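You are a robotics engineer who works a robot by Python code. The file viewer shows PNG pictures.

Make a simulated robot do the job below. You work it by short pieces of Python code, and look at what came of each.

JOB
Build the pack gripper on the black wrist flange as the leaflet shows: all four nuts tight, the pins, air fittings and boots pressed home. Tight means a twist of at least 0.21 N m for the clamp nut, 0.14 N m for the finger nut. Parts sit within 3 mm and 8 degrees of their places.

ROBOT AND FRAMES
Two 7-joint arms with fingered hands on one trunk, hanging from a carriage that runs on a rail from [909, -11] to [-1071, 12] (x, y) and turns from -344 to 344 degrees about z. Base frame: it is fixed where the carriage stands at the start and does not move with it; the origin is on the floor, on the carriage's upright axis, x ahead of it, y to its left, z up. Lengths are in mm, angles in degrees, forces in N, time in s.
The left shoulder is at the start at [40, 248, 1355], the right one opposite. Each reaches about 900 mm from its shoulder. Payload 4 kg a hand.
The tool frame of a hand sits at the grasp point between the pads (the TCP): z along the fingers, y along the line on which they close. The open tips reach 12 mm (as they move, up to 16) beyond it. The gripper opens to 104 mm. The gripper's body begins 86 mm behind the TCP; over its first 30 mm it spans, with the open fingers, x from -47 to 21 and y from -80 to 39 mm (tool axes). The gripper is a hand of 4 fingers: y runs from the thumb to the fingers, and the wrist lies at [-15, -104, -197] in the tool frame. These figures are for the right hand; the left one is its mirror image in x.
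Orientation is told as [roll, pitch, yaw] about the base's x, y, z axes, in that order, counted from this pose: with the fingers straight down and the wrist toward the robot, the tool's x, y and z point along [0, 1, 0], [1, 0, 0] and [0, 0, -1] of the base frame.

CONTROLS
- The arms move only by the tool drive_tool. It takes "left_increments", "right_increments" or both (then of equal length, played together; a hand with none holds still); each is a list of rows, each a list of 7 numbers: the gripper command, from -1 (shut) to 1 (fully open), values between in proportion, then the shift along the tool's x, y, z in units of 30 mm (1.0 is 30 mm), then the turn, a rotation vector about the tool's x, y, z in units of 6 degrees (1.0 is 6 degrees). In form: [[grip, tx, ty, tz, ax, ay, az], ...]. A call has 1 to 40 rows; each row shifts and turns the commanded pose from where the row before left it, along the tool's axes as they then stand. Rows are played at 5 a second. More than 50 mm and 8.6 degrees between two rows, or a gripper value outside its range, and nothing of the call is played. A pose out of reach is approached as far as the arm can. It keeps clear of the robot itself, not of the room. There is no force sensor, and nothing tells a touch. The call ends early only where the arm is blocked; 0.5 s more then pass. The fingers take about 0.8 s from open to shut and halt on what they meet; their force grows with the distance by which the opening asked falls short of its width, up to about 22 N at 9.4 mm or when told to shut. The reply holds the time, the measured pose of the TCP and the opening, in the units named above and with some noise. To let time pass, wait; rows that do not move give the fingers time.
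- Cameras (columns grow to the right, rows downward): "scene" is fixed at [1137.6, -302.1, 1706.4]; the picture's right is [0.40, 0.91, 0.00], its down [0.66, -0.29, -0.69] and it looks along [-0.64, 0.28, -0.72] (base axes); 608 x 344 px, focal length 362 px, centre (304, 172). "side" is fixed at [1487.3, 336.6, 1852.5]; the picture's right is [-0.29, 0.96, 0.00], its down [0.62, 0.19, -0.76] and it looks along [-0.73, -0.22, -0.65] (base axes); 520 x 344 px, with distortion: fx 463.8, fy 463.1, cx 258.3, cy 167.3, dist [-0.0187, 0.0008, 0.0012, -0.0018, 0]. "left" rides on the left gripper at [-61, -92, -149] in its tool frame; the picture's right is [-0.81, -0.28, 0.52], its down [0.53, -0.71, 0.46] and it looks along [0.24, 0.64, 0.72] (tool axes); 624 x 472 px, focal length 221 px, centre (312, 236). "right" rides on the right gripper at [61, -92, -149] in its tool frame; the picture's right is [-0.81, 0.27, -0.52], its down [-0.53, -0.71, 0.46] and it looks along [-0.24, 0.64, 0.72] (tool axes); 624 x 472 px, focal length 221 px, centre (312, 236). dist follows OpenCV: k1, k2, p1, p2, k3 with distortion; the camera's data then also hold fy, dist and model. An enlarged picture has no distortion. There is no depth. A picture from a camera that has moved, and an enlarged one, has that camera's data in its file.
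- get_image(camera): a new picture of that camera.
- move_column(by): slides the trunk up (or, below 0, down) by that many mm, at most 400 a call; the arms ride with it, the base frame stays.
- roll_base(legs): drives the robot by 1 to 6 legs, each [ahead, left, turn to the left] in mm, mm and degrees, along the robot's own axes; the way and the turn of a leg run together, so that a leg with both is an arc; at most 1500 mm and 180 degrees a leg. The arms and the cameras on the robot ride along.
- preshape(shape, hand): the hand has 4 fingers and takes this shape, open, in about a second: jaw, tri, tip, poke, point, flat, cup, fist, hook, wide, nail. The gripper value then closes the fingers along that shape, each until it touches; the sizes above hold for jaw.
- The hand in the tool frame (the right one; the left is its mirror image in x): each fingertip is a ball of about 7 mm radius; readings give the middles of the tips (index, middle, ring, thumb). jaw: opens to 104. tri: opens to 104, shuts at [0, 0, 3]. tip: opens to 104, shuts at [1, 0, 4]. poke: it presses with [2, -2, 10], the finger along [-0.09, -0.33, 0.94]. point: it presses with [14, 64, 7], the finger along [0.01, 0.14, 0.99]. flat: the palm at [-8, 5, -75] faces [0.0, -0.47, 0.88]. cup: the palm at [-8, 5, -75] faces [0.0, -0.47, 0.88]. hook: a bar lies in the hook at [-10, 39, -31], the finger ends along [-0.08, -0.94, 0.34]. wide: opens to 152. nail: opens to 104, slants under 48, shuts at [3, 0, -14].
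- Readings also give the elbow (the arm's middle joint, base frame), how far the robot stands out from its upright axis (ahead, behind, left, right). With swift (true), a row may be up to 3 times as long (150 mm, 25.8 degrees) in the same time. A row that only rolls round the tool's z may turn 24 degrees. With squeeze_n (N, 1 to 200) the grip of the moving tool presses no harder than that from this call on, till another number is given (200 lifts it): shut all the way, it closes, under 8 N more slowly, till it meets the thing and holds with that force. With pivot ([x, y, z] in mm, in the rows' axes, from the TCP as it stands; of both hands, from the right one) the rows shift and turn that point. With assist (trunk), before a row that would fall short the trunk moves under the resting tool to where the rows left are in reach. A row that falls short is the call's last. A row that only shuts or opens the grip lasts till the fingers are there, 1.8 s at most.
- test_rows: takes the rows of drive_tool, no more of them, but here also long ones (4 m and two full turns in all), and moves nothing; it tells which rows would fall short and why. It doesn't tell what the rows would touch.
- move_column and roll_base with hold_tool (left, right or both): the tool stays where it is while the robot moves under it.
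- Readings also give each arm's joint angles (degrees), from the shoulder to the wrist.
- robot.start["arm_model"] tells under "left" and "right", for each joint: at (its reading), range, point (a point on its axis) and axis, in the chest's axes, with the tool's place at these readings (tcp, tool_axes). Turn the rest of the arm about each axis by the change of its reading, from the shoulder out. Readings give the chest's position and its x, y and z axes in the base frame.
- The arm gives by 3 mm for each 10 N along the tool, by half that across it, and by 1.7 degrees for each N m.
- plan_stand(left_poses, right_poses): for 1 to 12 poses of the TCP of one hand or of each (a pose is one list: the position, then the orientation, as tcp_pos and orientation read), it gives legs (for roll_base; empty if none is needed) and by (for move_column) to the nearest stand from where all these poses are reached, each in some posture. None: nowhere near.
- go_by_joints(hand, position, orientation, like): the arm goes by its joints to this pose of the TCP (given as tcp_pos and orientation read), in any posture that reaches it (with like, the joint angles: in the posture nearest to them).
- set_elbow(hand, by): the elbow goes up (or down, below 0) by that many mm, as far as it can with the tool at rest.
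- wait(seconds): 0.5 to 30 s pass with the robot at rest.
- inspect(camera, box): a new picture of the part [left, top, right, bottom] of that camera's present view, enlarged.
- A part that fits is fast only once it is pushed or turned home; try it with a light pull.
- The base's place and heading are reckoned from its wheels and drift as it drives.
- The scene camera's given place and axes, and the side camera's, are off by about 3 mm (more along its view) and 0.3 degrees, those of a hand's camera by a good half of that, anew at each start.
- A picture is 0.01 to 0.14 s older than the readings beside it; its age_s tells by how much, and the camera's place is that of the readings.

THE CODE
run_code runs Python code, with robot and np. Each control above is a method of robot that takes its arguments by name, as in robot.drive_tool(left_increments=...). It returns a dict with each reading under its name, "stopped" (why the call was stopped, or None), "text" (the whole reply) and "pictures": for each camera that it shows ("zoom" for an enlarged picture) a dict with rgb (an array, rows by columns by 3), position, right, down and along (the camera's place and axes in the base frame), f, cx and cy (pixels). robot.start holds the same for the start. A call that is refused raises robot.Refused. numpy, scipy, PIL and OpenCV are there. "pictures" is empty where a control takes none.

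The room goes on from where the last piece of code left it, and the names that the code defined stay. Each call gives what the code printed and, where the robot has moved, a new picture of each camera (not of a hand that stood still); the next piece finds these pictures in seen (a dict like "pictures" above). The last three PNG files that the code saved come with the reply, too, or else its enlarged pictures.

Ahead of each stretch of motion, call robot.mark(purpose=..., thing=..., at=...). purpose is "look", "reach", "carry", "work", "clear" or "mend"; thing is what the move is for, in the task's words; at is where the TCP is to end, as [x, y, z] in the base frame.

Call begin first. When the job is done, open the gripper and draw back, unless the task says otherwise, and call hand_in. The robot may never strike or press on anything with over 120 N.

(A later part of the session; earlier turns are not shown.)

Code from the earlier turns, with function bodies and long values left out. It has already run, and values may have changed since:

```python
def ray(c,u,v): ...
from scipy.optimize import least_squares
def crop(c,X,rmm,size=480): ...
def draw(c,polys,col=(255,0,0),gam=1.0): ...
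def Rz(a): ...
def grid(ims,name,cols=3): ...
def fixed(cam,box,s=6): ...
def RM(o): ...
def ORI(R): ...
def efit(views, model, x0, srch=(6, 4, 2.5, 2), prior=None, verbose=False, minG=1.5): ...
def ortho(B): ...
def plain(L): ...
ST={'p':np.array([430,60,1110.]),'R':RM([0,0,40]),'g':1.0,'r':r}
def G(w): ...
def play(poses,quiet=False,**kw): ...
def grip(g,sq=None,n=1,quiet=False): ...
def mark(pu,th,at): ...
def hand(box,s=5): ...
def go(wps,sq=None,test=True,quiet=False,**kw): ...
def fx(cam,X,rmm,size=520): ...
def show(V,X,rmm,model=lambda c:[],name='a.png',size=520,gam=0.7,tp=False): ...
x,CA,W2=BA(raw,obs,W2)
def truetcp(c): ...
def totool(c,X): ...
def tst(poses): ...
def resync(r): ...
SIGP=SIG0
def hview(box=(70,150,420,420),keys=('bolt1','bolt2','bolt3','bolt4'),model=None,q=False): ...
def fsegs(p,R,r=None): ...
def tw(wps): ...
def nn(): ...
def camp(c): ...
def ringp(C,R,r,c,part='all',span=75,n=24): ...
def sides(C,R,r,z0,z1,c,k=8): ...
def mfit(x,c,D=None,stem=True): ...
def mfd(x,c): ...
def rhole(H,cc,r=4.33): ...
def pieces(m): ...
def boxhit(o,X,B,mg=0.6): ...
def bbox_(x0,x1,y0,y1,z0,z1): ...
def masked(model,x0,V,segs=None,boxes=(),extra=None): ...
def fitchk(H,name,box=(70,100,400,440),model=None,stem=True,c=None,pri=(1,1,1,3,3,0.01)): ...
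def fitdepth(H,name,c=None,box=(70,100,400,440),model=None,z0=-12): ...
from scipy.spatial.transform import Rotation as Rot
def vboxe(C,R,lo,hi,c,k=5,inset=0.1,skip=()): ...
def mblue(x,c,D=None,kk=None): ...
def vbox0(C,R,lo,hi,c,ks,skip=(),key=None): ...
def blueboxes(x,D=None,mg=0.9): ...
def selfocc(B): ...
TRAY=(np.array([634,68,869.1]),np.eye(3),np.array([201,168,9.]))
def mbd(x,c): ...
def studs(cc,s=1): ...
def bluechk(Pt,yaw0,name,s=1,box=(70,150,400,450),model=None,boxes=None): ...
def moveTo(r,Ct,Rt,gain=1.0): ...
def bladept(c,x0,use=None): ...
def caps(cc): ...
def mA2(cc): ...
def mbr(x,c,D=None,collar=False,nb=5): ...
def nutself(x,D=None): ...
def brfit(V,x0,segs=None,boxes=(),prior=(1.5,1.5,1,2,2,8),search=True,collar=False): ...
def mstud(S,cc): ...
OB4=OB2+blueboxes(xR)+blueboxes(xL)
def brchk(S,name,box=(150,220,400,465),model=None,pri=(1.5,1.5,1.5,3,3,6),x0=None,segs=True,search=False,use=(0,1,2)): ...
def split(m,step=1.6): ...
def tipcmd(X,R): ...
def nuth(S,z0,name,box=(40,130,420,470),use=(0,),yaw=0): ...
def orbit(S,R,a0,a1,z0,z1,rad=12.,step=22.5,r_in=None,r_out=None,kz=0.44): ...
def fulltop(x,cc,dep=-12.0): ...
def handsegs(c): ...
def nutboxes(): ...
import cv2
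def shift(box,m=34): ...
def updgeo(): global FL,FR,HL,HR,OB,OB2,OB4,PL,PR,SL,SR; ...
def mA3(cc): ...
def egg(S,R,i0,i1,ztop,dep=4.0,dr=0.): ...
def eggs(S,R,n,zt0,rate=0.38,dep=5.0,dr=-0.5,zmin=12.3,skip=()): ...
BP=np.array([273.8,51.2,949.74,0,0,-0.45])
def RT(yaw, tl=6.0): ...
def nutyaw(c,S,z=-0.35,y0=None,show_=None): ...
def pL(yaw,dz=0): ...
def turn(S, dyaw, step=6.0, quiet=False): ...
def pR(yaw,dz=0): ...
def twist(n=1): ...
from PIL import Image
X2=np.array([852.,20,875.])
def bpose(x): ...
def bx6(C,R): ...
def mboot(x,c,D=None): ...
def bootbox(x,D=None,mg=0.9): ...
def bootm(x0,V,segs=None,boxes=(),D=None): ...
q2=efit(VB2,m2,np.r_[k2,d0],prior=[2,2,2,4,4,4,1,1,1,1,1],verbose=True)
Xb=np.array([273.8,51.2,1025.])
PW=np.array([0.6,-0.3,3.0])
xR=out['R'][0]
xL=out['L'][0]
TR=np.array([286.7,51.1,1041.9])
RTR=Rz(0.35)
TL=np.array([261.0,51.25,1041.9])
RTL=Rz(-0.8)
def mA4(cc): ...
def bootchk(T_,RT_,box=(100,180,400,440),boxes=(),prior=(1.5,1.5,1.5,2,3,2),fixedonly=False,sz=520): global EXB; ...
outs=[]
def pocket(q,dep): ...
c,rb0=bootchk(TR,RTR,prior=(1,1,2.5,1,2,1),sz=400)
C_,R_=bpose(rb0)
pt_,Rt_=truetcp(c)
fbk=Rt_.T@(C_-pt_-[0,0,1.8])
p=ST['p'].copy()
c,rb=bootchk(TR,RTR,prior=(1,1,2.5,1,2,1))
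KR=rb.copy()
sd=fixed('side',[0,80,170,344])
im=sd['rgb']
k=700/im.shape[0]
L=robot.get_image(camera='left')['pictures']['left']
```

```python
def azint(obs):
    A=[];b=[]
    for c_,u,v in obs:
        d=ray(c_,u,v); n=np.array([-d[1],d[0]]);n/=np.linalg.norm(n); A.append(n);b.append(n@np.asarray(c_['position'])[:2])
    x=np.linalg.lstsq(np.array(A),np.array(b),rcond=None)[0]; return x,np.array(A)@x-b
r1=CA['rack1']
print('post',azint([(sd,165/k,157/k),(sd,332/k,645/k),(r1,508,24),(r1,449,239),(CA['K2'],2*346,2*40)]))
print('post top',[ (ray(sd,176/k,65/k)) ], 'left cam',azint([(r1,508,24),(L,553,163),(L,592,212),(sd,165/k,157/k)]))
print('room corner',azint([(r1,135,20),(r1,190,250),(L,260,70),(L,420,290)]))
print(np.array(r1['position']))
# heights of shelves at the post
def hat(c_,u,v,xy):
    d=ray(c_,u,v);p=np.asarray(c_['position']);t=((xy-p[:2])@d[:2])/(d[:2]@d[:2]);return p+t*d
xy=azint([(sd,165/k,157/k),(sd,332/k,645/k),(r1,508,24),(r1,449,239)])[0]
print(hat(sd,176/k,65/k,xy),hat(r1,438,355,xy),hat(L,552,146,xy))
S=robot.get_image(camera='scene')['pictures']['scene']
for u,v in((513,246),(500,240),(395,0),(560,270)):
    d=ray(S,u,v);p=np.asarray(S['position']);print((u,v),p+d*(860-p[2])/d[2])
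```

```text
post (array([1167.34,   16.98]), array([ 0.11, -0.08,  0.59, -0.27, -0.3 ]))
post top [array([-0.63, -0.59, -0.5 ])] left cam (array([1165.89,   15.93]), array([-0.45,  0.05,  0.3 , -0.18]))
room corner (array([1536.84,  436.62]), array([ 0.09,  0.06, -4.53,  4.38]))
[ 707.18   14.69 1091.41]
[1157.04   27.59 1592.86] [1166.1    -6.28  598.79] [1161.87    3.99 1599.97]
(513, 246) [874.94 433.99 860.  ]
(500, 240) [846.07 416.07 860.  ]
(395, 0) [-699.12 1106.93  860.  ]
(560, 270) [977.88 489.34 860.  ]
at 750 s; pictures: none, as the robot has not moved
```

```python
AM=robot.start['arm_model']['right']; JA=np.array(AM['at']);JR=np.array(AM['range']);JP=np.array(AM['point']);JX=np.array(AM['axis']);JX/=np.linalg.norm(JX,axis=1)[:,None]
TP=np.array(AM['tcp']);TA=ortho(np.array(AM['tool_axes']).T)
def fk(q,ch,hd,pts=False):
    R=np.eye(3);t=np.zeros(3);out=[]
    for i in range(7):
        out.append(R@JP[i]+t)
        Ri=Rot.from_rotvec(JX[i]*np.radians(q[i]-JA[i])).as_matrix(); t=t+R@(JP[i]-Ri@JP[i]); R=R@Ri
    B=Rz(hd)
    if pts: return [ch+B@o for o in out]
    return ch+B@(R@TP+t),B@R@TA
q0=np.array(ST['r']['right_joint angles']); ch0=np.array(ST['r']['chest position'])
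print(fk(q0,ch0,14.14)[0],ST['r']['right_tcp_pos'])
def ik(p,R,ch,hd,q,w=0.003):
    def f(x):
        a,B=fk(x,ch,hd); return np.r_[a-p,np.degrees(Rot.from_matrix(B@R.T).as_rotvec())*3,(x-q)*w]
    s=least_squares(f,np.clip(q,JR[:,0]+1,JR[:,1]-1),bounds=(JR[:,0],JR[:,1])); return s.x,np.linalg.norm(s.fun[:6]),np.minimum(s.x-JR[:,0],JR[:,1]-s.x).min()
k2=np.mean(outs+[q2[:6]],axis=0); C2,R2=bpose(k2); print(C2,R2.round(3))
def Rik_a(al):   # boot axes in the tool for slant al
    a=np.radians(al); z=np.array([np.cos(a),0,-np.sin(a)]);y=np.array([0,1.,0]);return np.c_[np.cross(y,z),y,z].T
for al in (20,30,40,50):
    Rp=R2@Rik_a(al).T; pp=C2+R2@[0,0,14]-Rp@PW
    Rq=RTL@Rik_a(al).T; pq=TL+[0,0,14]-Rq@PW
    print('al',al,'pick',pp,ORI(Rp),'place',ORI(Rq))
    for bx_ in (250,350,450,550):
        for cz in (1530,):
            x,e,mg=ik(pp,Rp,np.array([bx_,-3,cz]),14.1,np.array([20,25,-50,70,0,-50,40.])); print('   pick base',bx_,cz,x.round(0),round(e,1),round(mg))
    for bx_ in (0,111,250,350):
        x,e,mg=ik(pq,Rq,np.array([bx_,-1,1530]),14.1,q0); print('   place base',bx_,x.round(0),round(e,1),round(mg))
```

```text
[ 289.14   51.18 1040.78] [288.3, 52.3, 1041.6]
[847.71  27.   877.27] [[-0.46  0.67  0.58]
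 [ 0.01  0.66 -0.75]
 [-0.89 -0.34 -0.31]]
al 20 pick [858.15  15.42 874.68] [39.17 20.01 44.35] place [-70.    0.   89.2]
   pick base 250 1530 [ 45.   4. -41.  10.  85. -44. -35.] 51.6 8
   pick base 350 1530 [ 40.   2. -24.  10.  71. -54. -39.] 3.9 8
   pick base 450 1530 [ 12.  13. -28.  58.  62. -57. -15.] 0.0 36
   pick base 550 1530 [  1.  23. -40.  77.  62. -47.  -2.] 0.0 46
   place base 0 [ 11.  33. -98. 112. -71. -69.  20.] 0.0 32
   place base 111 [   6.   26. -109.  107.  -78.  -82.   20.] 0.0 33
   place base 250 [  -3.   13. -121.   93.  -83.  -96.   21.] 0.0 19
   place base 350 [ -11.    2. -130.   76.  -81. -105.   25.] 0.0 10
al 30 pick [858.26  15.09 874.26] [49.17 20.01 44.35] place [-60.    0.   89.2]
   pick base 250 1530 [ 44.   6. -39.  10.  92. -46. -35.] 63.6 8
   pick base 350 1530 [ 40.   6. -50.  10. 105. -54. -39.] 17.1 8
   pick base 450 1530 [ 13.   8. -17.  48.  66. -62. -24.] 0.0 31
   pick base 550 1530 [ -2.  16. -27.  70.  69. -55. -15.] 0.0 39
   place base 0 [  7.  36. -91. 118. -61. -62.  17.] 0.0 26
   place base 111 [   3.   30. -104.  114.  -71.  -75.   19.] 0.0 30
   place base 250 [  -4.   17. -117.  101.  -78.  -90.   22.] 0.0 25
   place base 350 [ -12.    6. -126.   86.  -79.  -99.   26.] 0.0 16
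al 40 pick [858.29  14.82 873.81] [59.17 20.01 44.35] place [-50.    0.   89.2]
   pick base 250 1530 [ 42.   7. -40.  10. 100. -48. -34.] 75.6 8
   pick base 350 1530 [ 38.   7. -45.  10. 108. -56. -39.] 30.6 8
   pick base 450 1530 [ 19.   4.  -6.  34.  67. -68. -33.] 0.0 27
   pick base 550 1530 [ -2.   9. -15.  61.  73. -62. -23.] 0.0 32
   place base 0 [  4.  38. -84. 123. -48. -58.  11.] 0.0 21
   place base 111 [ -0.  33. -98. 120. -62. -69.  16.] 0.0 24
   place base 250 [  -6.   21. -113.  109.  -73.  -84.   22.] 0.0 31
   place base 350 [ -12.   11. -122.   94.  -75.  -93.   27.] 0.0 22
al 50 pick [858.26  14.6  873.32] [69.17 20.01 44.35] place [-40.    0.   89.2]
   pick base 250 1530 [ 41.   8. -44.  10. 112. -49. -33.] 87.4 8
   pick base 350 1530 [ 37.   8. -54.  10. 124. -57. -38.] 43.9 8
   pick base 450 1530 [ 30.   6. -30.  10. 103. -66. -43.] 6.2 8
   pick base 550 1530 [  1.   4.  -6.  50.  75. -70. -30.] 0.0 27
   place base 0 [  4.  39. -78. 126. -33. -55.   6.] 0.0 18
   place base 111 [ -3.  35. -91. 125. -50. -64.  13.] 0.0 19
   place base 250 [  -8.   25. -108.  115.  -65.  -77.   21.] 0.0 29
   place base 350 [ -13.   16. -118.  102.  -71.  -86.   27.] 0.0 29
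at 750 s; pictures: none, as the robot has not moved
```

```python
p=ST['p'].copy()
mark('clear','first boot',p+[10,0,52])
go([(p+[0,0,1],None,G(64)),],sq=200,quiet=True)
go([(p+[0,0,25],None,G(68)),(p+[10,0,52],None,G(68))],v=20,blend=15)
AL=30; GB=np.array([-1.6,0,12.3]); PW=np.array([0.2,-0.3,3.5])
Rp=R2@Rik_a(AL).T; pp=C2+R2@GB-Rp@PW
mark('reach','second boot',pp)
hd=ST['r']['robot x, y, heading'][2]; a=np.radians(-0.66-hd); d=370
r=robot.roll_base(legs=[[d*np.cos(a),d*np.sin(a),0]]); print(r['stopped']); resync(r)
```

```text
t 752.4 tcp [297.9, 50.1, 1093.9] [0.8, -0.9, 89.9] err [-0.3 -1.6  0.2] w 70.2 | q [12.7, 43.1, -72.9, 135.1, 22.5, -57.7, 3.9] elbow [322.8, -410.6, 1282.0]
   tips [[-0.3, 40.6, 4.3], [-8.8, -3.5, -46.9], [-25.6, -6.8, -54.7], [-0.4, -42.0, 3.8]] chest [110.5, -1.4, 1530.2] stopped: None
None
ridden cmd [ 657.47   47.46 1095.92] [ 0.9  -1.18 90.41]
t 754.9 tcp [657.1, 46.3, 1095.3] [0.8, -1.1, 89.9] err [-0.2 -0.6 -0.3] w 70.2 | q [12.7, 43.0, -72.9, 135.0, 22.4, -57.7, 3.9] elbow [681.3, -415.2, 1280.3]
   tips [[-0.3, 40.6, 4.3], [-8.8, -3.5, -46.9], [-25.6, -6.8, -54.7], [-0.4, -42.0, 3.8]] chest [469.8, -5.6, 1532.4] stopped: None
   base [466.5, -7.1, 14.0] stands out [743.0, 94.0, 378.0, 521.0] left elbow [720.3, 376.1, 1412.9]
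at 755 s; pictures: scene, right, left, side
```

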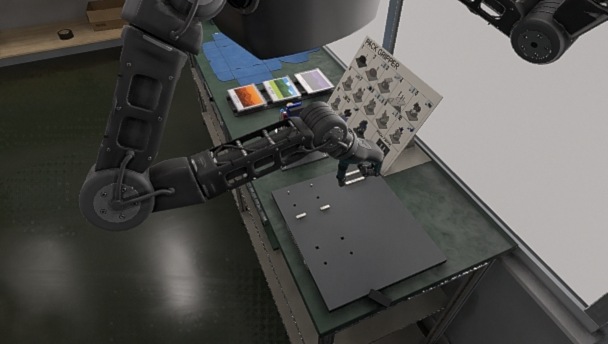

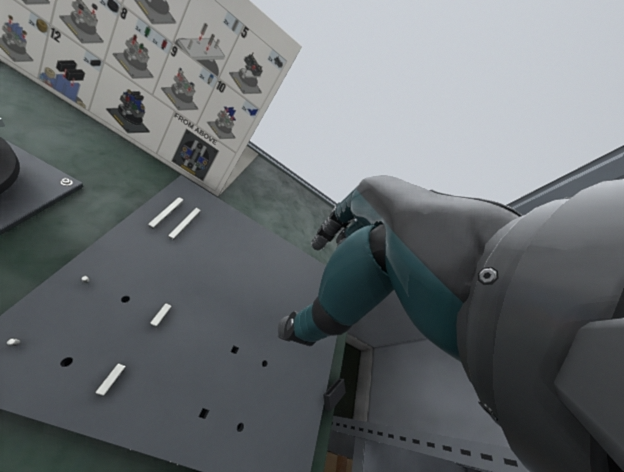

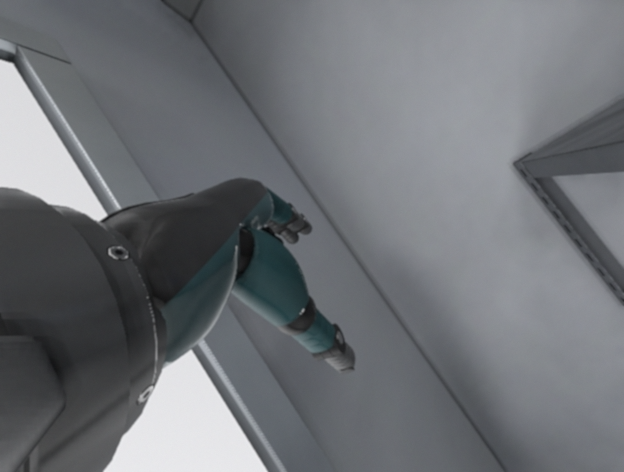

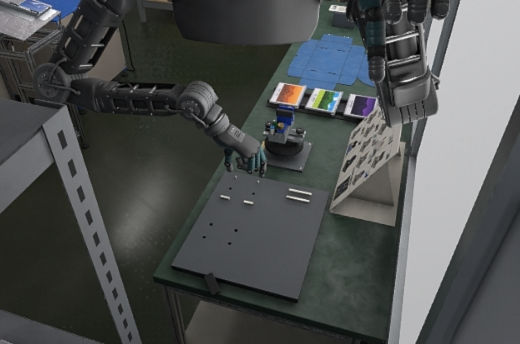

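```python
V2=[fx('scene',X2,45),fx('side',X2,45)]
m=bootm(k2,V2,boxes=[TRAY]); kf=efit(V2,m,k2,prior=[1.5,1.5,1.5,1,1,1]); print('fixed',kf,'\nstored',k2)
zt=Rp[:,2]
print(tst([(np.array([850,0,1010.]),Rot.from_rotvec(Rot.from_matrix(Rp@ST['R'].T).as_rotvec()*0.75).as_matrix()@ST['R']),(pp-70*zt,Rp),(pp,Rp),(pp+[0,0,60],Rp)]))
Rm=Rot.from_rotvec(Rot.from_matrix(Rp@ST['R'].T).as_rotvec()*0.75).as_matrix()@ST['R']
go([(np.array([860,0,1005.]),Rm,G(68)),(pp-62*zt,Rp,G(68)),(pp-32*zt,Rp,G(68))],sq=200,blend=40,v=36)
c=hand([220,200,400,380],6); pt_,Rt_=truetcp(c)
m=bootm(k2,[c],fsegs(pt_,Rt_),[TRAY]); rh=efit([c],m,k2,srch=(20,12,6,4,2.5,2),prior=[6,6,3,1,1,1],verbose=True); print(rh)
V=[c,fx('scene',X2,60),fx('side',X2,60)]
show(V,X2,55,lambda cc:m(rh,cc) if cc is c else [],name=nn(),gam=0.5,tp=True)
C_,R_=bpose(rh); print('grip point in tool',totool(c,C_+R_@GB),'tcp-cmd',pt_-ST['p'])
```

```text
fixed [847.37  27.3  878.21  30.43 108.37 -49.46] 
stored [847.71  27.   877.27  30.67 109.3  -49.38]
every row is in reach
t 758.7 tcp [879.2, 2.1, 896.1] [49.0, 20.0, 43.8] err [-1.1 -2.  -0.4] w 70.2 | q [20.6, 25.3, -52.0, 57.2, 96.0, -48.0, -15.9] elbow [717.6, -317.5, 1252.8]
   tips [[-0.3, 40.6, 4.3], [-8.8, -3.5, -46.9], [-25.6, -6.8, -54.7], [-0.2, -42.0, 2.8]] chest [470.3, -5.7, 1532.4] stopped: None
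n 50 med 0.29
[847.7   27.34 874.62  30.97 106.12 -49.12]
grip point in tool [ 0.71  2.23 36.96] tcp-cmd [-0.67 -2.43 -0.59]
at 759 s; pictures: scene, right, side, v153.png
```

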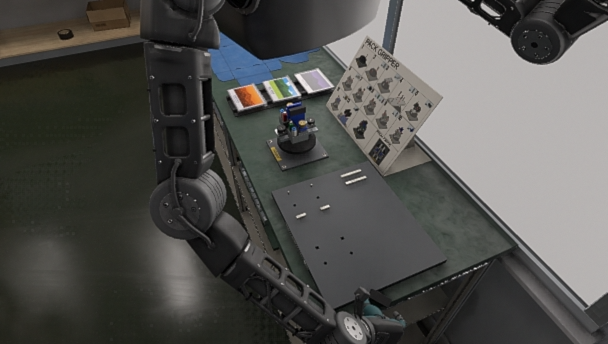

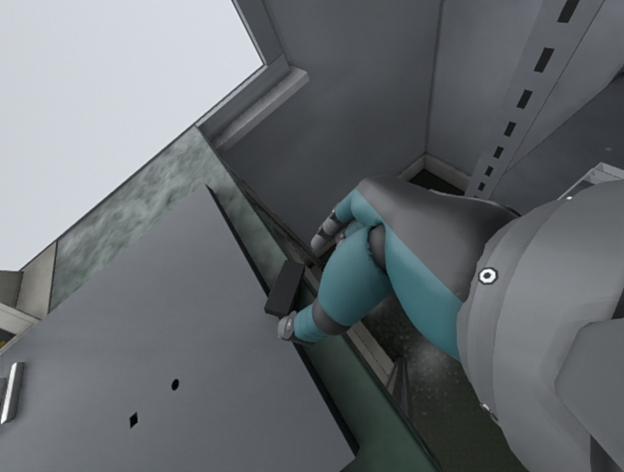

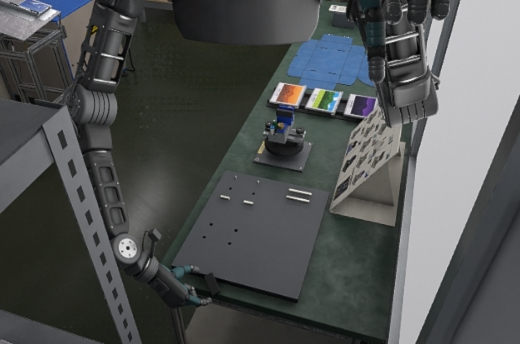

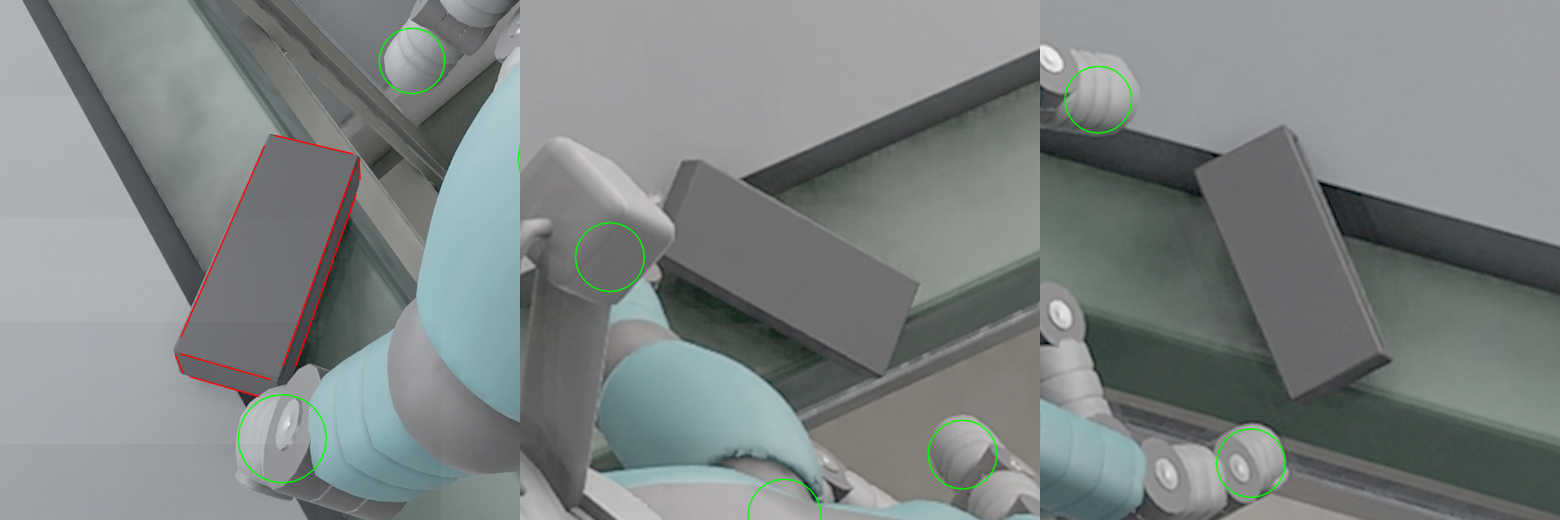

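```python
kk2=np.r_[(kf[:3]+k2[:3])/2,(kf[3:]+k2[3:])/2]
for sr in ((8,5,3,2),(14,8,5,3,2)):
    rh=efit([c],m,kk2,srch=sr,prior=[3,3,1.5,.15,.15,.15],verbose=True); C_,R_=bpose(rh); print(rh,rh[:3]-kk2[:3],'grip point in tool',totool(c,C_+R_@GB))
show([c],X2+[0,0,2],36,lambda cc:m(rh,cc),name=nn(),gam=0.45,size=800)
print(np.degrees(Rot.from_matrix(Rt_.T@R_@Rik_a(AL).T).as_rotvec()))
```

```text
n 51 med 0.44
[847.84  27.07 875.24  30.57 106.43 -49.42] [ 0.3  -0.08 -2.49] grip point in tool [ 0.91  1.96 36.38]
n 50 med 0.41
[847.82  27.11 875.13  30.57 106.37 -49.4 ] [ 0.27 -0.04 -2.61] grip point in tool [ 0.88  2.01 36.48]
[-0.71 -2.58 -0.48]
at 759 s; pictures: none, as the robot has not moved
```

```python
def tfit(V,m,x,prior=(3,3,3),srch=(8,5,3,2)):
    t=efit(V,lambda y,cc:m(np.r_[y,x[3:]],cc),np.array(x[:3]),srch=srch,prior=prior,verbose=True); return np.r_[t,x[3:]]
rt=tfit([c],m,kk2,prior=(3,3,1.5)); print(rt,rt[:3]-kk2[:3]); C_,R_=bpose(rt); print('grip point in tool',totool(c,C_+R_@GB))
cc=crop(c,X2+[0,0,2],34,520); im=cc['rgb'].astype(float); cc['rgb']=(np.clip((im-15)/75,0,1)**0.8*255).astype(np.uint8)
grid([draw(cc,[],gam=1),draw(cc,plain(m(rh,cc)),gam=1),draw(cc,plain(m(rt,cc)),gam=1)],nn(),3)
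```

```text
n 35 med 0.32
[848.07  26.91 876.61  30.55 108.83 -49.42] [ 0.53 -0.24 -1.13]
grip point in tool [ 1.44  1.66 35.67]
at 759 s; pictures: v155.png
```

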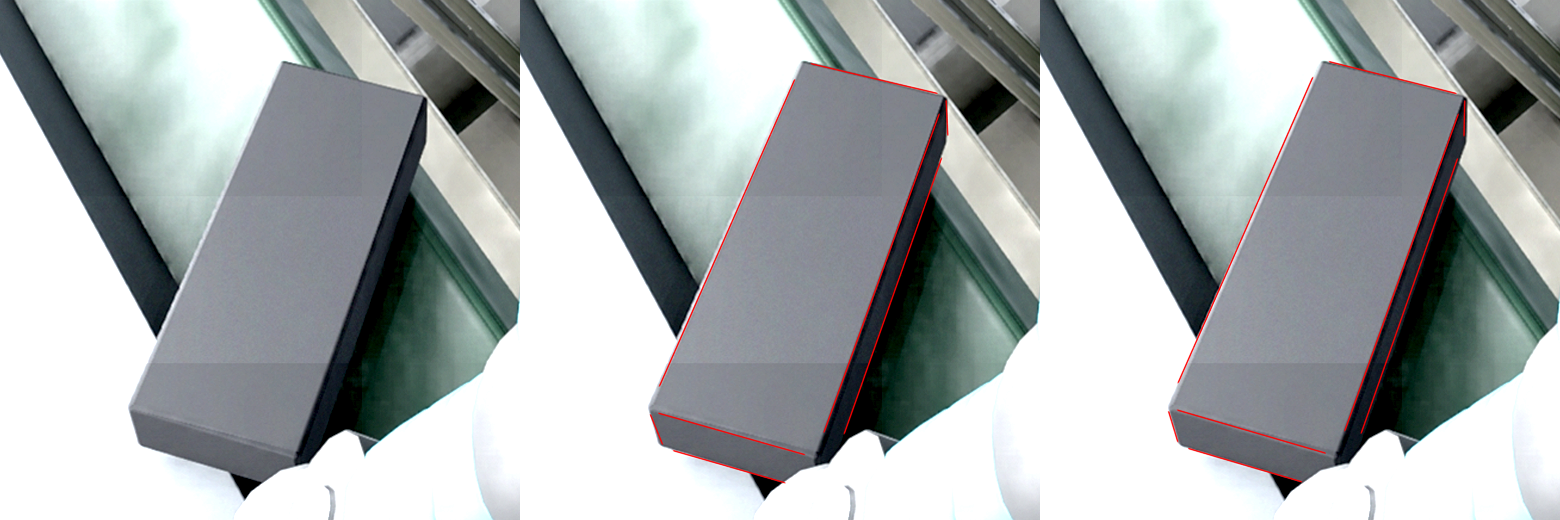

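```python
gt=np.array([1.2,1.8,35.9]); want=np.array([0.2,0.2,3.5])
p1=ST['p']+ST['R']@(gt-want)
go([(p1-14*zt,None,G(66)),(p1-2.0*zt,None,G(63))],v=12,blend=6)
def b2chk(x):
    c=hand([230,200,400,380],6); pt_,Rt_=truetcp(c)
    m=bootm(x,[c],fsegs(pt_,Rt_),[TRAY]); r=tfit([c],m,x,prior=(2,2,1.2)); r6=efit([c],m,r,prior=[2,2,1.2,.5,.5,.5])
    for q in(r,r6):
        C_,R_=bpose(q); print(q,'grip point in tool',totool(c,C_+R_@GB))
    C_,R_=bpose(r); T_=np.array(ST['r']['right_fingertips'])
    for k_ in(0,3):
        w=pt_+Rt_@T_[k_]; print('tip in boot frame',R_.T@(w-C_),'world',w-(C_-bpose(kk2)[0]))
    print('tcp-cmd',pt_-ST['p'])
    V=[c,fx('scene',X2,60),fx('side',X2,60)]
    show(V,X2+[3,-3,0],50,lambda cc:m(r,cc) if cc is c else [],name=nn(),gam=0.5,tp=True)
    return c,r
c,rt=b2chk(rt)
```

```text
t 759.9 tcp [858.0, 15.1, 875.6] [49.0, 20.0, 43.8] err [-2.2 -2.4 -2.3] w 61.9 | q [19.1, 22.5, -52.2, 54.6, 95.5, -45.9, -17.9] elbow [709.8, -306.0, 1244.1]
   tips [[-0.2, 37.7, 3.8], [-8.8, -3.5, -46.9], [-24.5, -7.3, -55.9], [0.4, -38.3, 3.2]] chest [469.5, -5.4, 1530.2] stopped: None
n 25 med 0.3
[847.39  26.75 876.55  30.55 108.83 -49.42] grip point in tool [1.33 0.04 4.24]
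[847.22  27.05 875.1   30.94 106.31 -49.82] grip point in tool [0.81 0.4  5.03]
tip in boot frame [-1.28 37.65 14.12] world [881.7   41.19 861.78]
tip in boot frame [ -1.94 -38.35  13.34] world [830.39  -8.09 888.52]
tcp-cmd [-1.63 -2.59 -2.  ]
at 760 s; pictures: scene, right, side, v156.png
```

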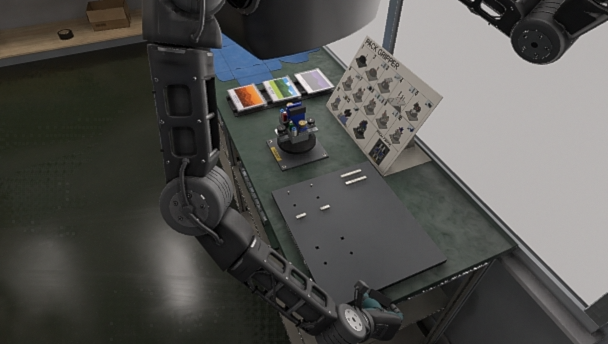

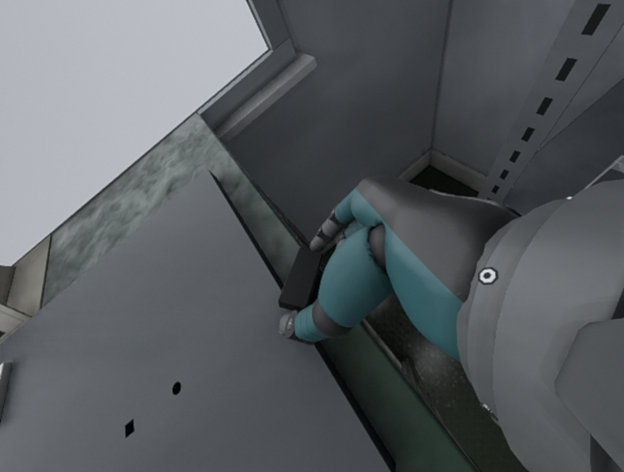

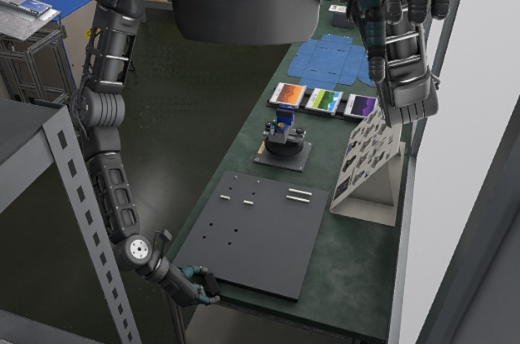

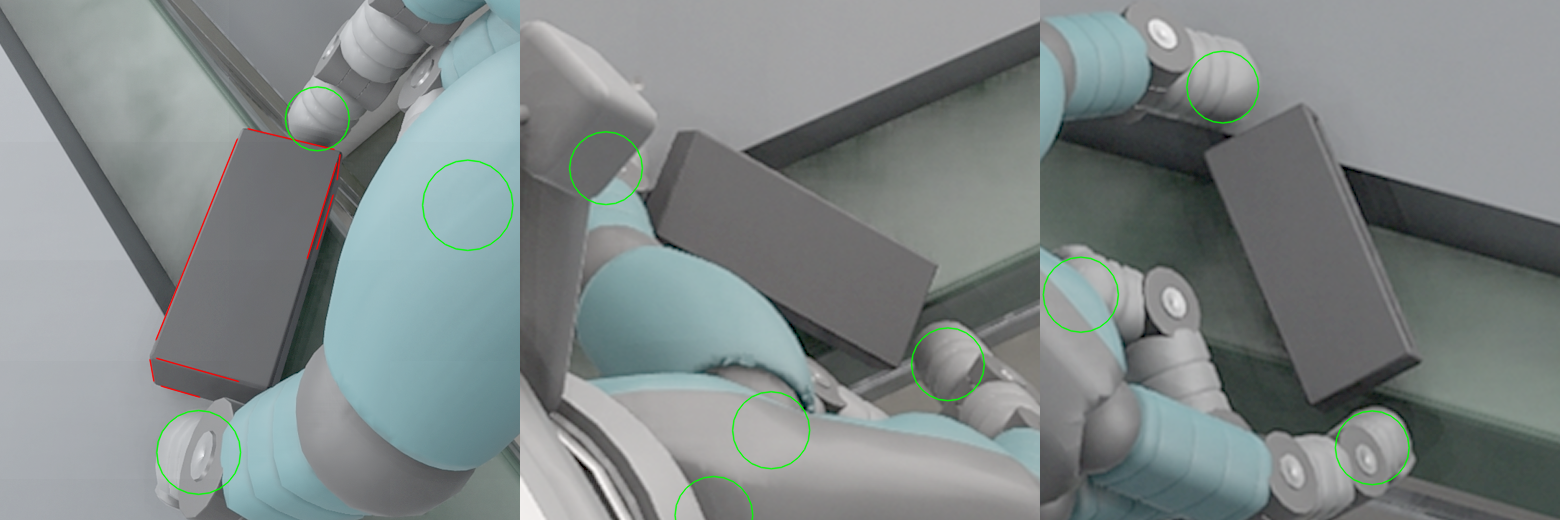

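```python
play([(ST['p']+0.5*zt,ST['R'],G(57))],quiet=True)
grip(-1,7,n=2)
c,rt2=b2chk(rt)
```

```text
t 762.0 tcp [858.4, 14.8, 875.9] [49.0, 20.1, 43.7] err [-1.4 -2.9 -1.7] w 47.3 | q [19.1, 22.5, -52.2, 54.6, 95.4, -46.0, -17.8] elbow [707.4, -304.6, 1246.4]
   tips [[0.6, 31.4, 4.1], [-9.0, -4.1, -53.6], [-24.2, -7.5, -62.0], [1.1, -32.5, 2.7]] chest [469.5, -5.4, 1530.2] stopped: None
n 18 med 0.25
[847.39  26.36 876.5   30.55 108.83 -49.42] grip point in tool [ 1.1  -0.11  4.67]
[847.34  26.51 875.46  30.53 106.82 -50.14] grip point in tool [0.71 0.12 5.12]
tip in boot frame [-1.87 31.51 13.29] world [877.35  37.79 864.66]
tip in boot frame [ -3.26 -32.4   13.02] world [834.81  -3.95 887.77]
tcp-cmd [-0.95 -3.1  -1.37]
at 762 s; pictures: scene, right, side, v157.png
```

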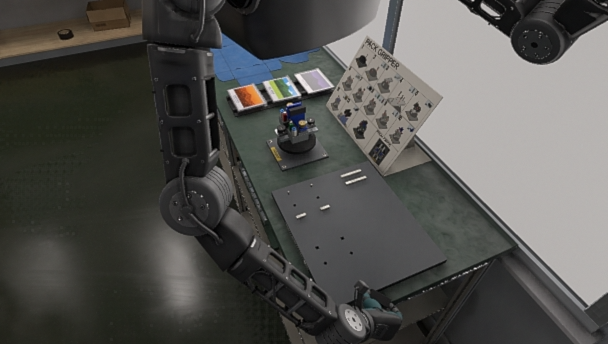

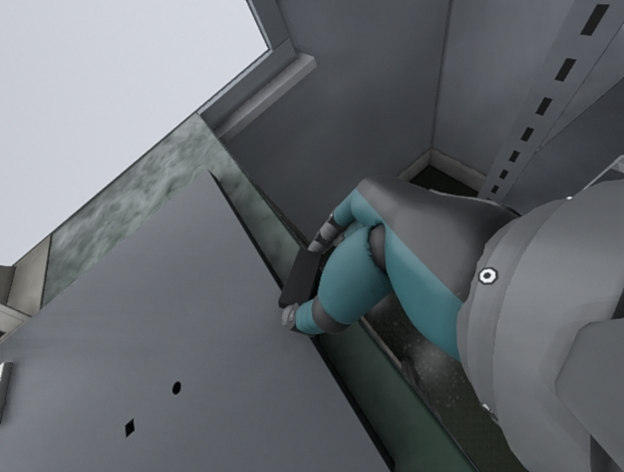

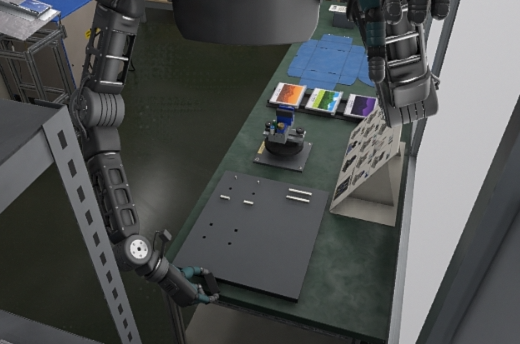

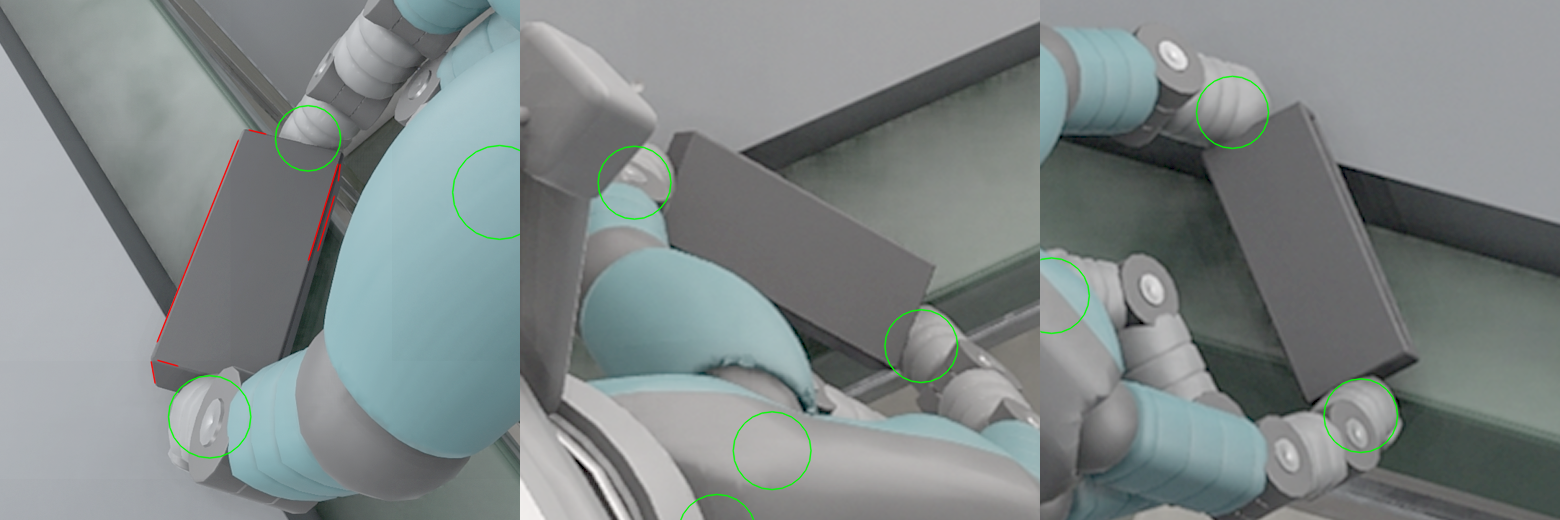

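```python
C_,R_=bpose(rt2); pt_,Rt_=truetcp(c); fbk=Rt_.T@(C_-pt_); Rik=Rt_.T@R_
mark('carry','second boot',TL+[-3,0,-5])
p=ST['p']; go([(p+[0,0,14],None,None),(p+[-45,0,48],None,None)],v=12,blend=10)
c=hand([230,200,400,380],6); pt_,Rt_=truetcp(c); x0=bx6(pt_+Rt_@fbk,Rt_@Rik); Xc=x0[:3]+Rt_@Rik@[0,0,10]
V=[c,fx('scene',Xc,55),fx('side',Xc,55)]
m=bootm(x0,V,fsegs(pt_,Rt_)); 
for vv in(V[:1],V[::2]):
    r=efit(vv,m,x0,prior=[1.5,1.5,1.5,2,2,2],verbose=True); C_,R_=bpose(r); print('in tool',Rt_.T@(C_-pt_),'was',fbk,'rot vs nominal',np.degrees(Rot.from_matrix(Rt_.T@R_@Rik_a(AL).T).as_rotvec()))
show(V,Xc,48,lambda cc:m(r,cc),name=nn(),gam=0.5,tp=True)
```

```text
t 764.1 tcp [813.9, 14.8, 924.5] [48.9, 19.9, 43.8] err [-0.9 -2.9 -1.1] w 47.5 | q [14.5, 33.9, -56.9, 78.1, 88.8, -40.4, -0.9] elbow [695.3, -370.5, 1263.4]
   tips [[0.6, 31.4, 4.1], [-7.8, -2.7, -58.5], [-25.9, -3.6, -66.7], [0.7, -31.6, 3.5]] chest [469.4, -5.5, 1530.4] stopped: None
n 30 med 0.22
in tool [11.23 -0.45 10.94] was [10.88 -0.22 12.29] rot vs nominal [ 0.96 -2.86  0.31]
n 81 med 0.23
in tool [11.52  0.23 12.13] was [10.88 -0.22 12.29] rot vs nominal [0.58 3.11 0.06]
at 764 s; pictures: scene, right, side, v158.png
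```

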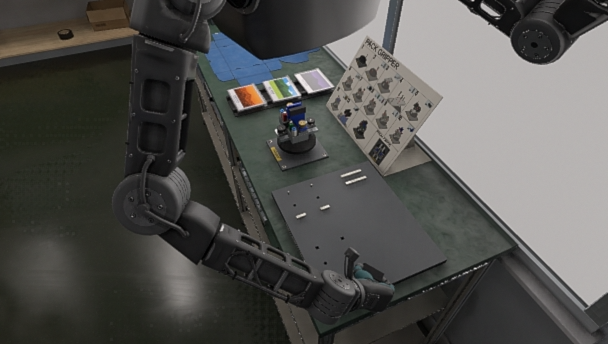

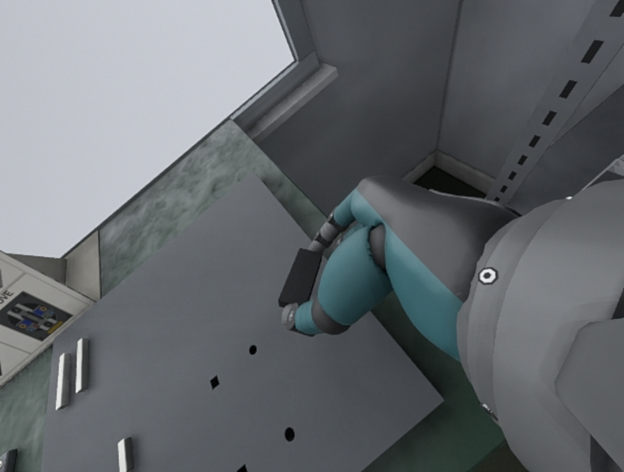

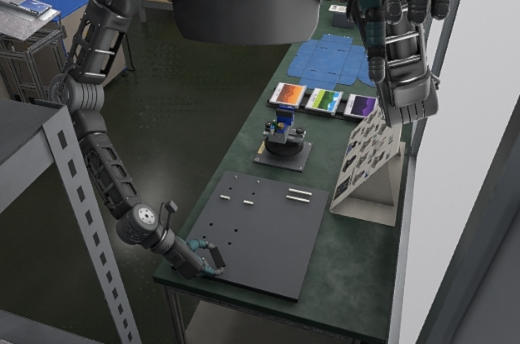

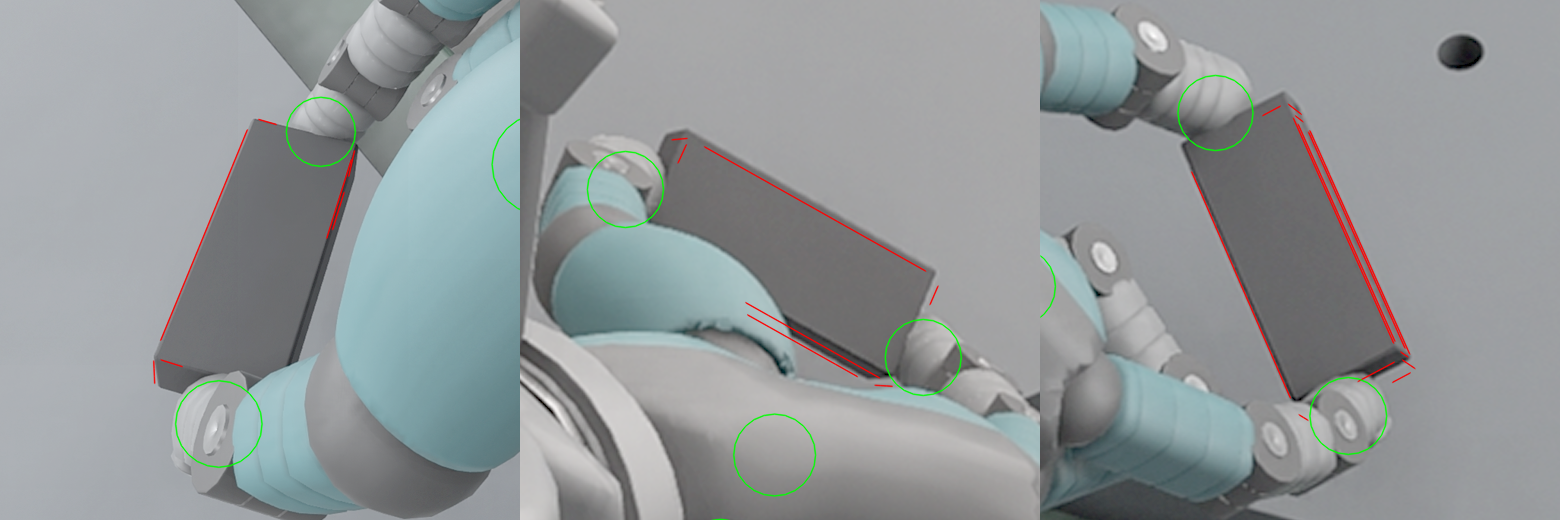

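```python
Rq=RTL@Rik.T; pq=TL+[0,0,8]-Rq@fbk; print(pq,ORI(Rq))
pc=pq+[285,-3,42]
dR=Rot.from_matrix(Rq@ST['R'].T).as_rotvec(); print(np.degrees(np.linalg.norm(dR)))
Rm=Rot.from_rotvec(dR*0.4).as_matrix()@ST['R']
go([(np.array([720,30,1030.]),Rm,None),(pc,Rq,None)],blend=60,v=30,w=7)
hd=ST['r']['robot x, y, heading'][2]; a=np.radians(-0.66-hd); d=-290
r=robot.roll_base(legs=[[d*np.cos(a),d*np.sin(a),0]]); print(r['stopped']); resync(r)
```

```text
[ 255.94   51.4  1065.52] [-59.49  -0.5   89.26]
122.92440454429351
t 768.3 tcp [540.7, 49.9, 1106.4] [-59.5, -0.5, 88.6] err [-0.2  1.5 -1.1] w 47.7 | q [-13.6, 26.8, -100.5, 115.6, -83.4, -75.7, 11.8] elbow [523.8, -370.3, 1239.7]
   tips [[-1.2, 31.8, 4.2], [-7.8, -2.7, -58.5], [-25.9, -3.6, -66.7], [-0.9, -33.6, 2.9]] chest [469.5, -5.4, 1530.6] stopped: None
None
ridden cmd [ 248.19   52.52 1108.72] [-59.49  -0.5   89.52]
t 770.5 tcp [244.2, 53.3, 1105.4] [-59.4, -0.5, 88.8] err [-2.   0.4 -1.7] w 47.7 | q [-13.6, 26.8, -100.5, 115.6, -83.4, -75.6, 11.9] elbow [229.6, -365.3, 1236.4]
   tips [[-1.2, 31.8, 4.2], [-7.8, -2.7, -58.5], [-25.9, -3.6, -66.7], [-0.9, -33.6, 2.9]] chest [177.0, -1.6, 1531.8] stopped: None
   base [178.7, -2.7, 14.7] stands out [743.0, 165.0, 378.0, 433.0] left elbow [422.3, 378.3, 1412.6]
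at 770 s; pictures: scene, right, left, side
```

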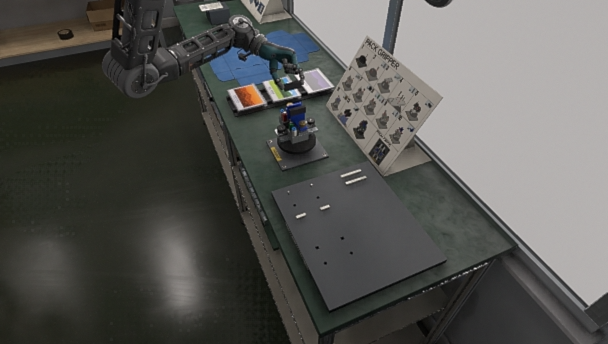

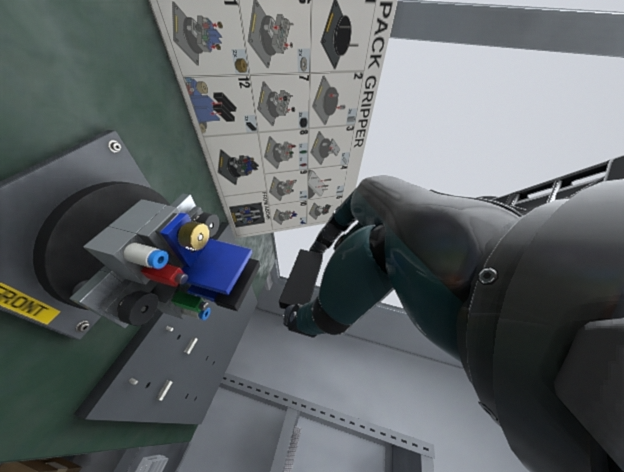

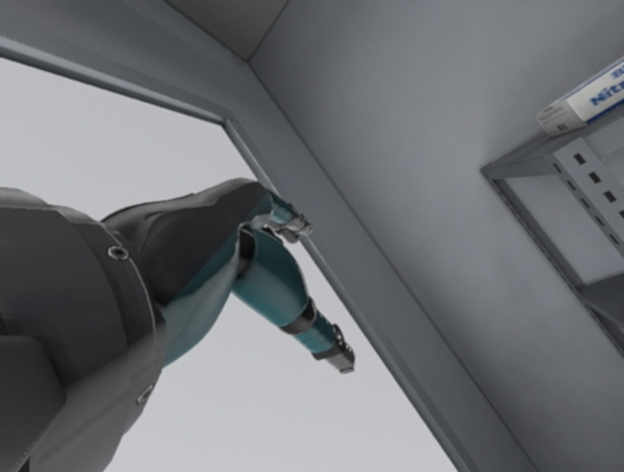

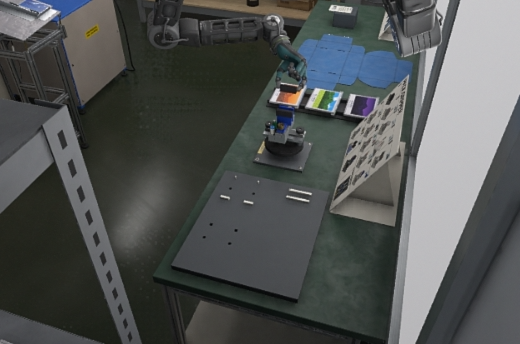

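```python
print(SIGP)
def mA5(cc):
    base=lambda x,q:fulltop(BP,q)+mblue(xL,q)
    f=masked(base,None,[cc],handsegs(cc),list(OB4)+nutboxes()+EXB,extra=selfocc(blueboxes(xL)))
    return f(None,cc)
pr,Rr=np.array(ST['r']['right_tcp_pos']),RM(ST['r']['right_orientation'])
EXB=bootbox(bx6(pr+Rr@fbk,Rr@Rik),mg=-2)+bootbox(KR)
c=hview((60,120,340,350),model=mA5); pt_,Rt_=truetcp(c); print(pt_-ST['p'])
show([c,fx('scene',Xb+[0,0,45],70),fx('side',Xb+[0,0,45],70)],Xb+[0,0,20],95,lambda cc:mA5(cc) if cc is c else plain(mboot(bx6(pt_+Rt_@fbk,Rt_@Rik),cc)),name=nn(),size=600,gam=0.6)
```

```text
[0.6, 0.6, 0.6, 0.08, 0.08, 0.08]
hview [ 0.54 -1.1   0.07  0.08 -0.06  0.15] ['bolt1', 'bolt4'] 0.28
[-2.07 -0.62 -1.67]
at 770 s; pictures: v159.png
```

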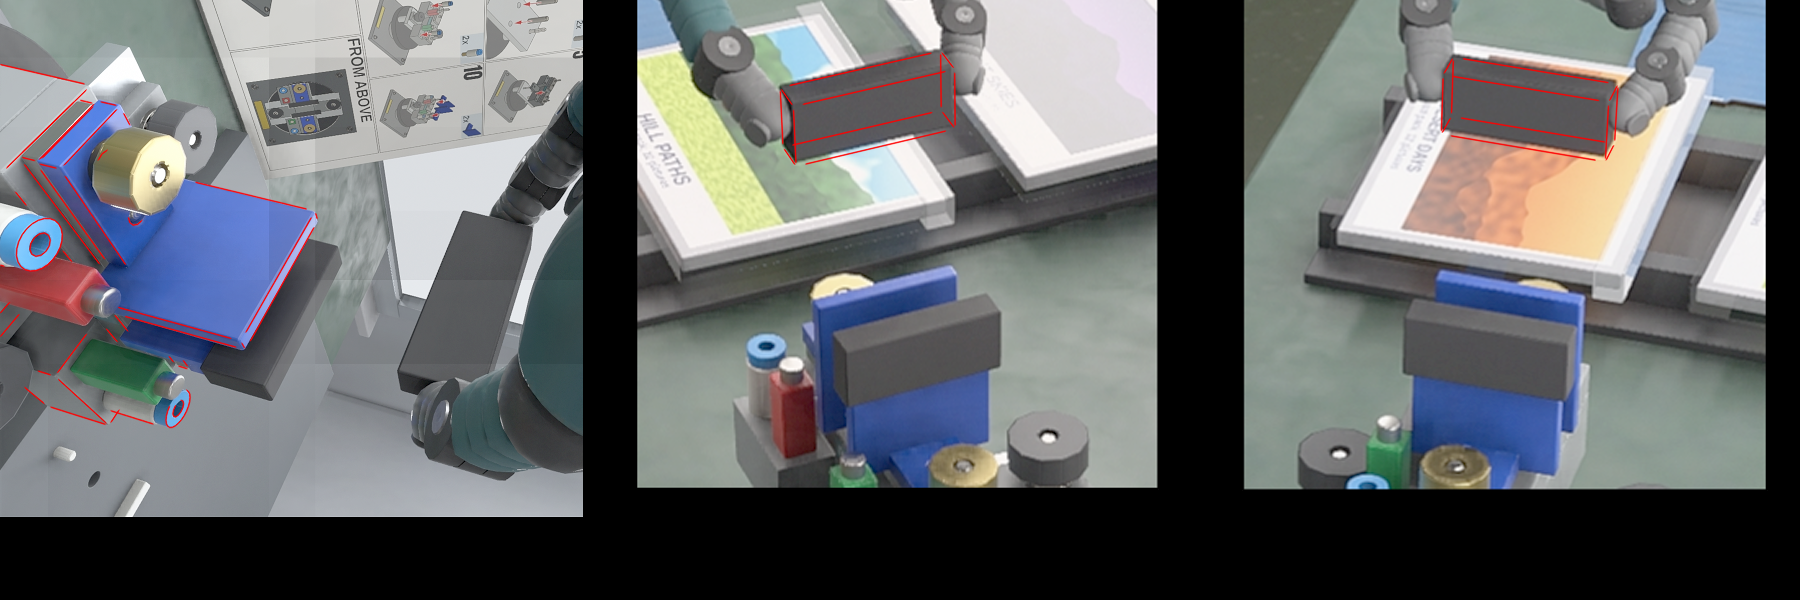

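```python
def bootchk2(prior=(1.5,1.5,1.5,2,3,2),box=(60,120,350,360),rmm=44,sz=520,two=True):
    global EXB
    pr,Rr=np.array(ST['r']['right_tcp_pos']),RM(ST['r']['right_orientation'])
    EXB=bootbox(bx6(pr+Rr@fbk,Rr@Rik),mg=-2)+bootbox(KR)
    c=hview(box,model=mA5); pt_,Rt_=truetcp(c)
    x0=bx6(pt_+Rt_@fbk,Rt_@Rik); X=x0[:3]+[0,0,4]
    V=[c,fx('scene',X,55),fx('side',X,55)]
    m=bootm(x0,V,fsegs(pt_,Rt_),bootbox(KR,mg=-0.5)+blueboxes(xR)+blueboxes(xL))
    r=efit(V,m,x0,prior=prior,srch=(9,6,4,2.5,2)); r2=efit(V[1:],m,r,prior=prior)
    for q in(r,r2):
        C,R=bpose(q); print('mouth rel blade top',RTL.T@(C-TL),'rot',Rot.from_matrix(RTL.T@R).as_rotvec(degrees=True),'in tool',Rt_.T@(C-pt_))
    print('tcp-cmd',pt_-ST['p'])
    bl=masked(mblue,xL,V,fsegs(pt_,Rt_),bootbox(r)+bootbox(KR),extra=selfocc(blueboxes(xR)+blueboxes(xL)))
    show(V,X,rmm,lambda cc:m(r,cc)+bl(xL,cc),name=nn(),gam=0.55,size=sz)
    return c,r
c,rb=bootchk2()
```

```text
hview [ 0.56 -1.11  0.08  0.08 -0.05  0.15] ['bolt1', 'bolt4'] 0.27
mouth rel blade top [-12.42   0.2   48.77] rot [ 0.35 -0.08 -1.15] in tool [10.42 -0.71 11.29]
mouth rel blade top [-11.77   0.54  49.44] rot [ 0.6   1.63 -0.99] in tool [ 9.52 -0.37 11.52]
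tcp-cmd [-2.04 -0.62 -1.67]
at 770 s; pictures: v160.png
```

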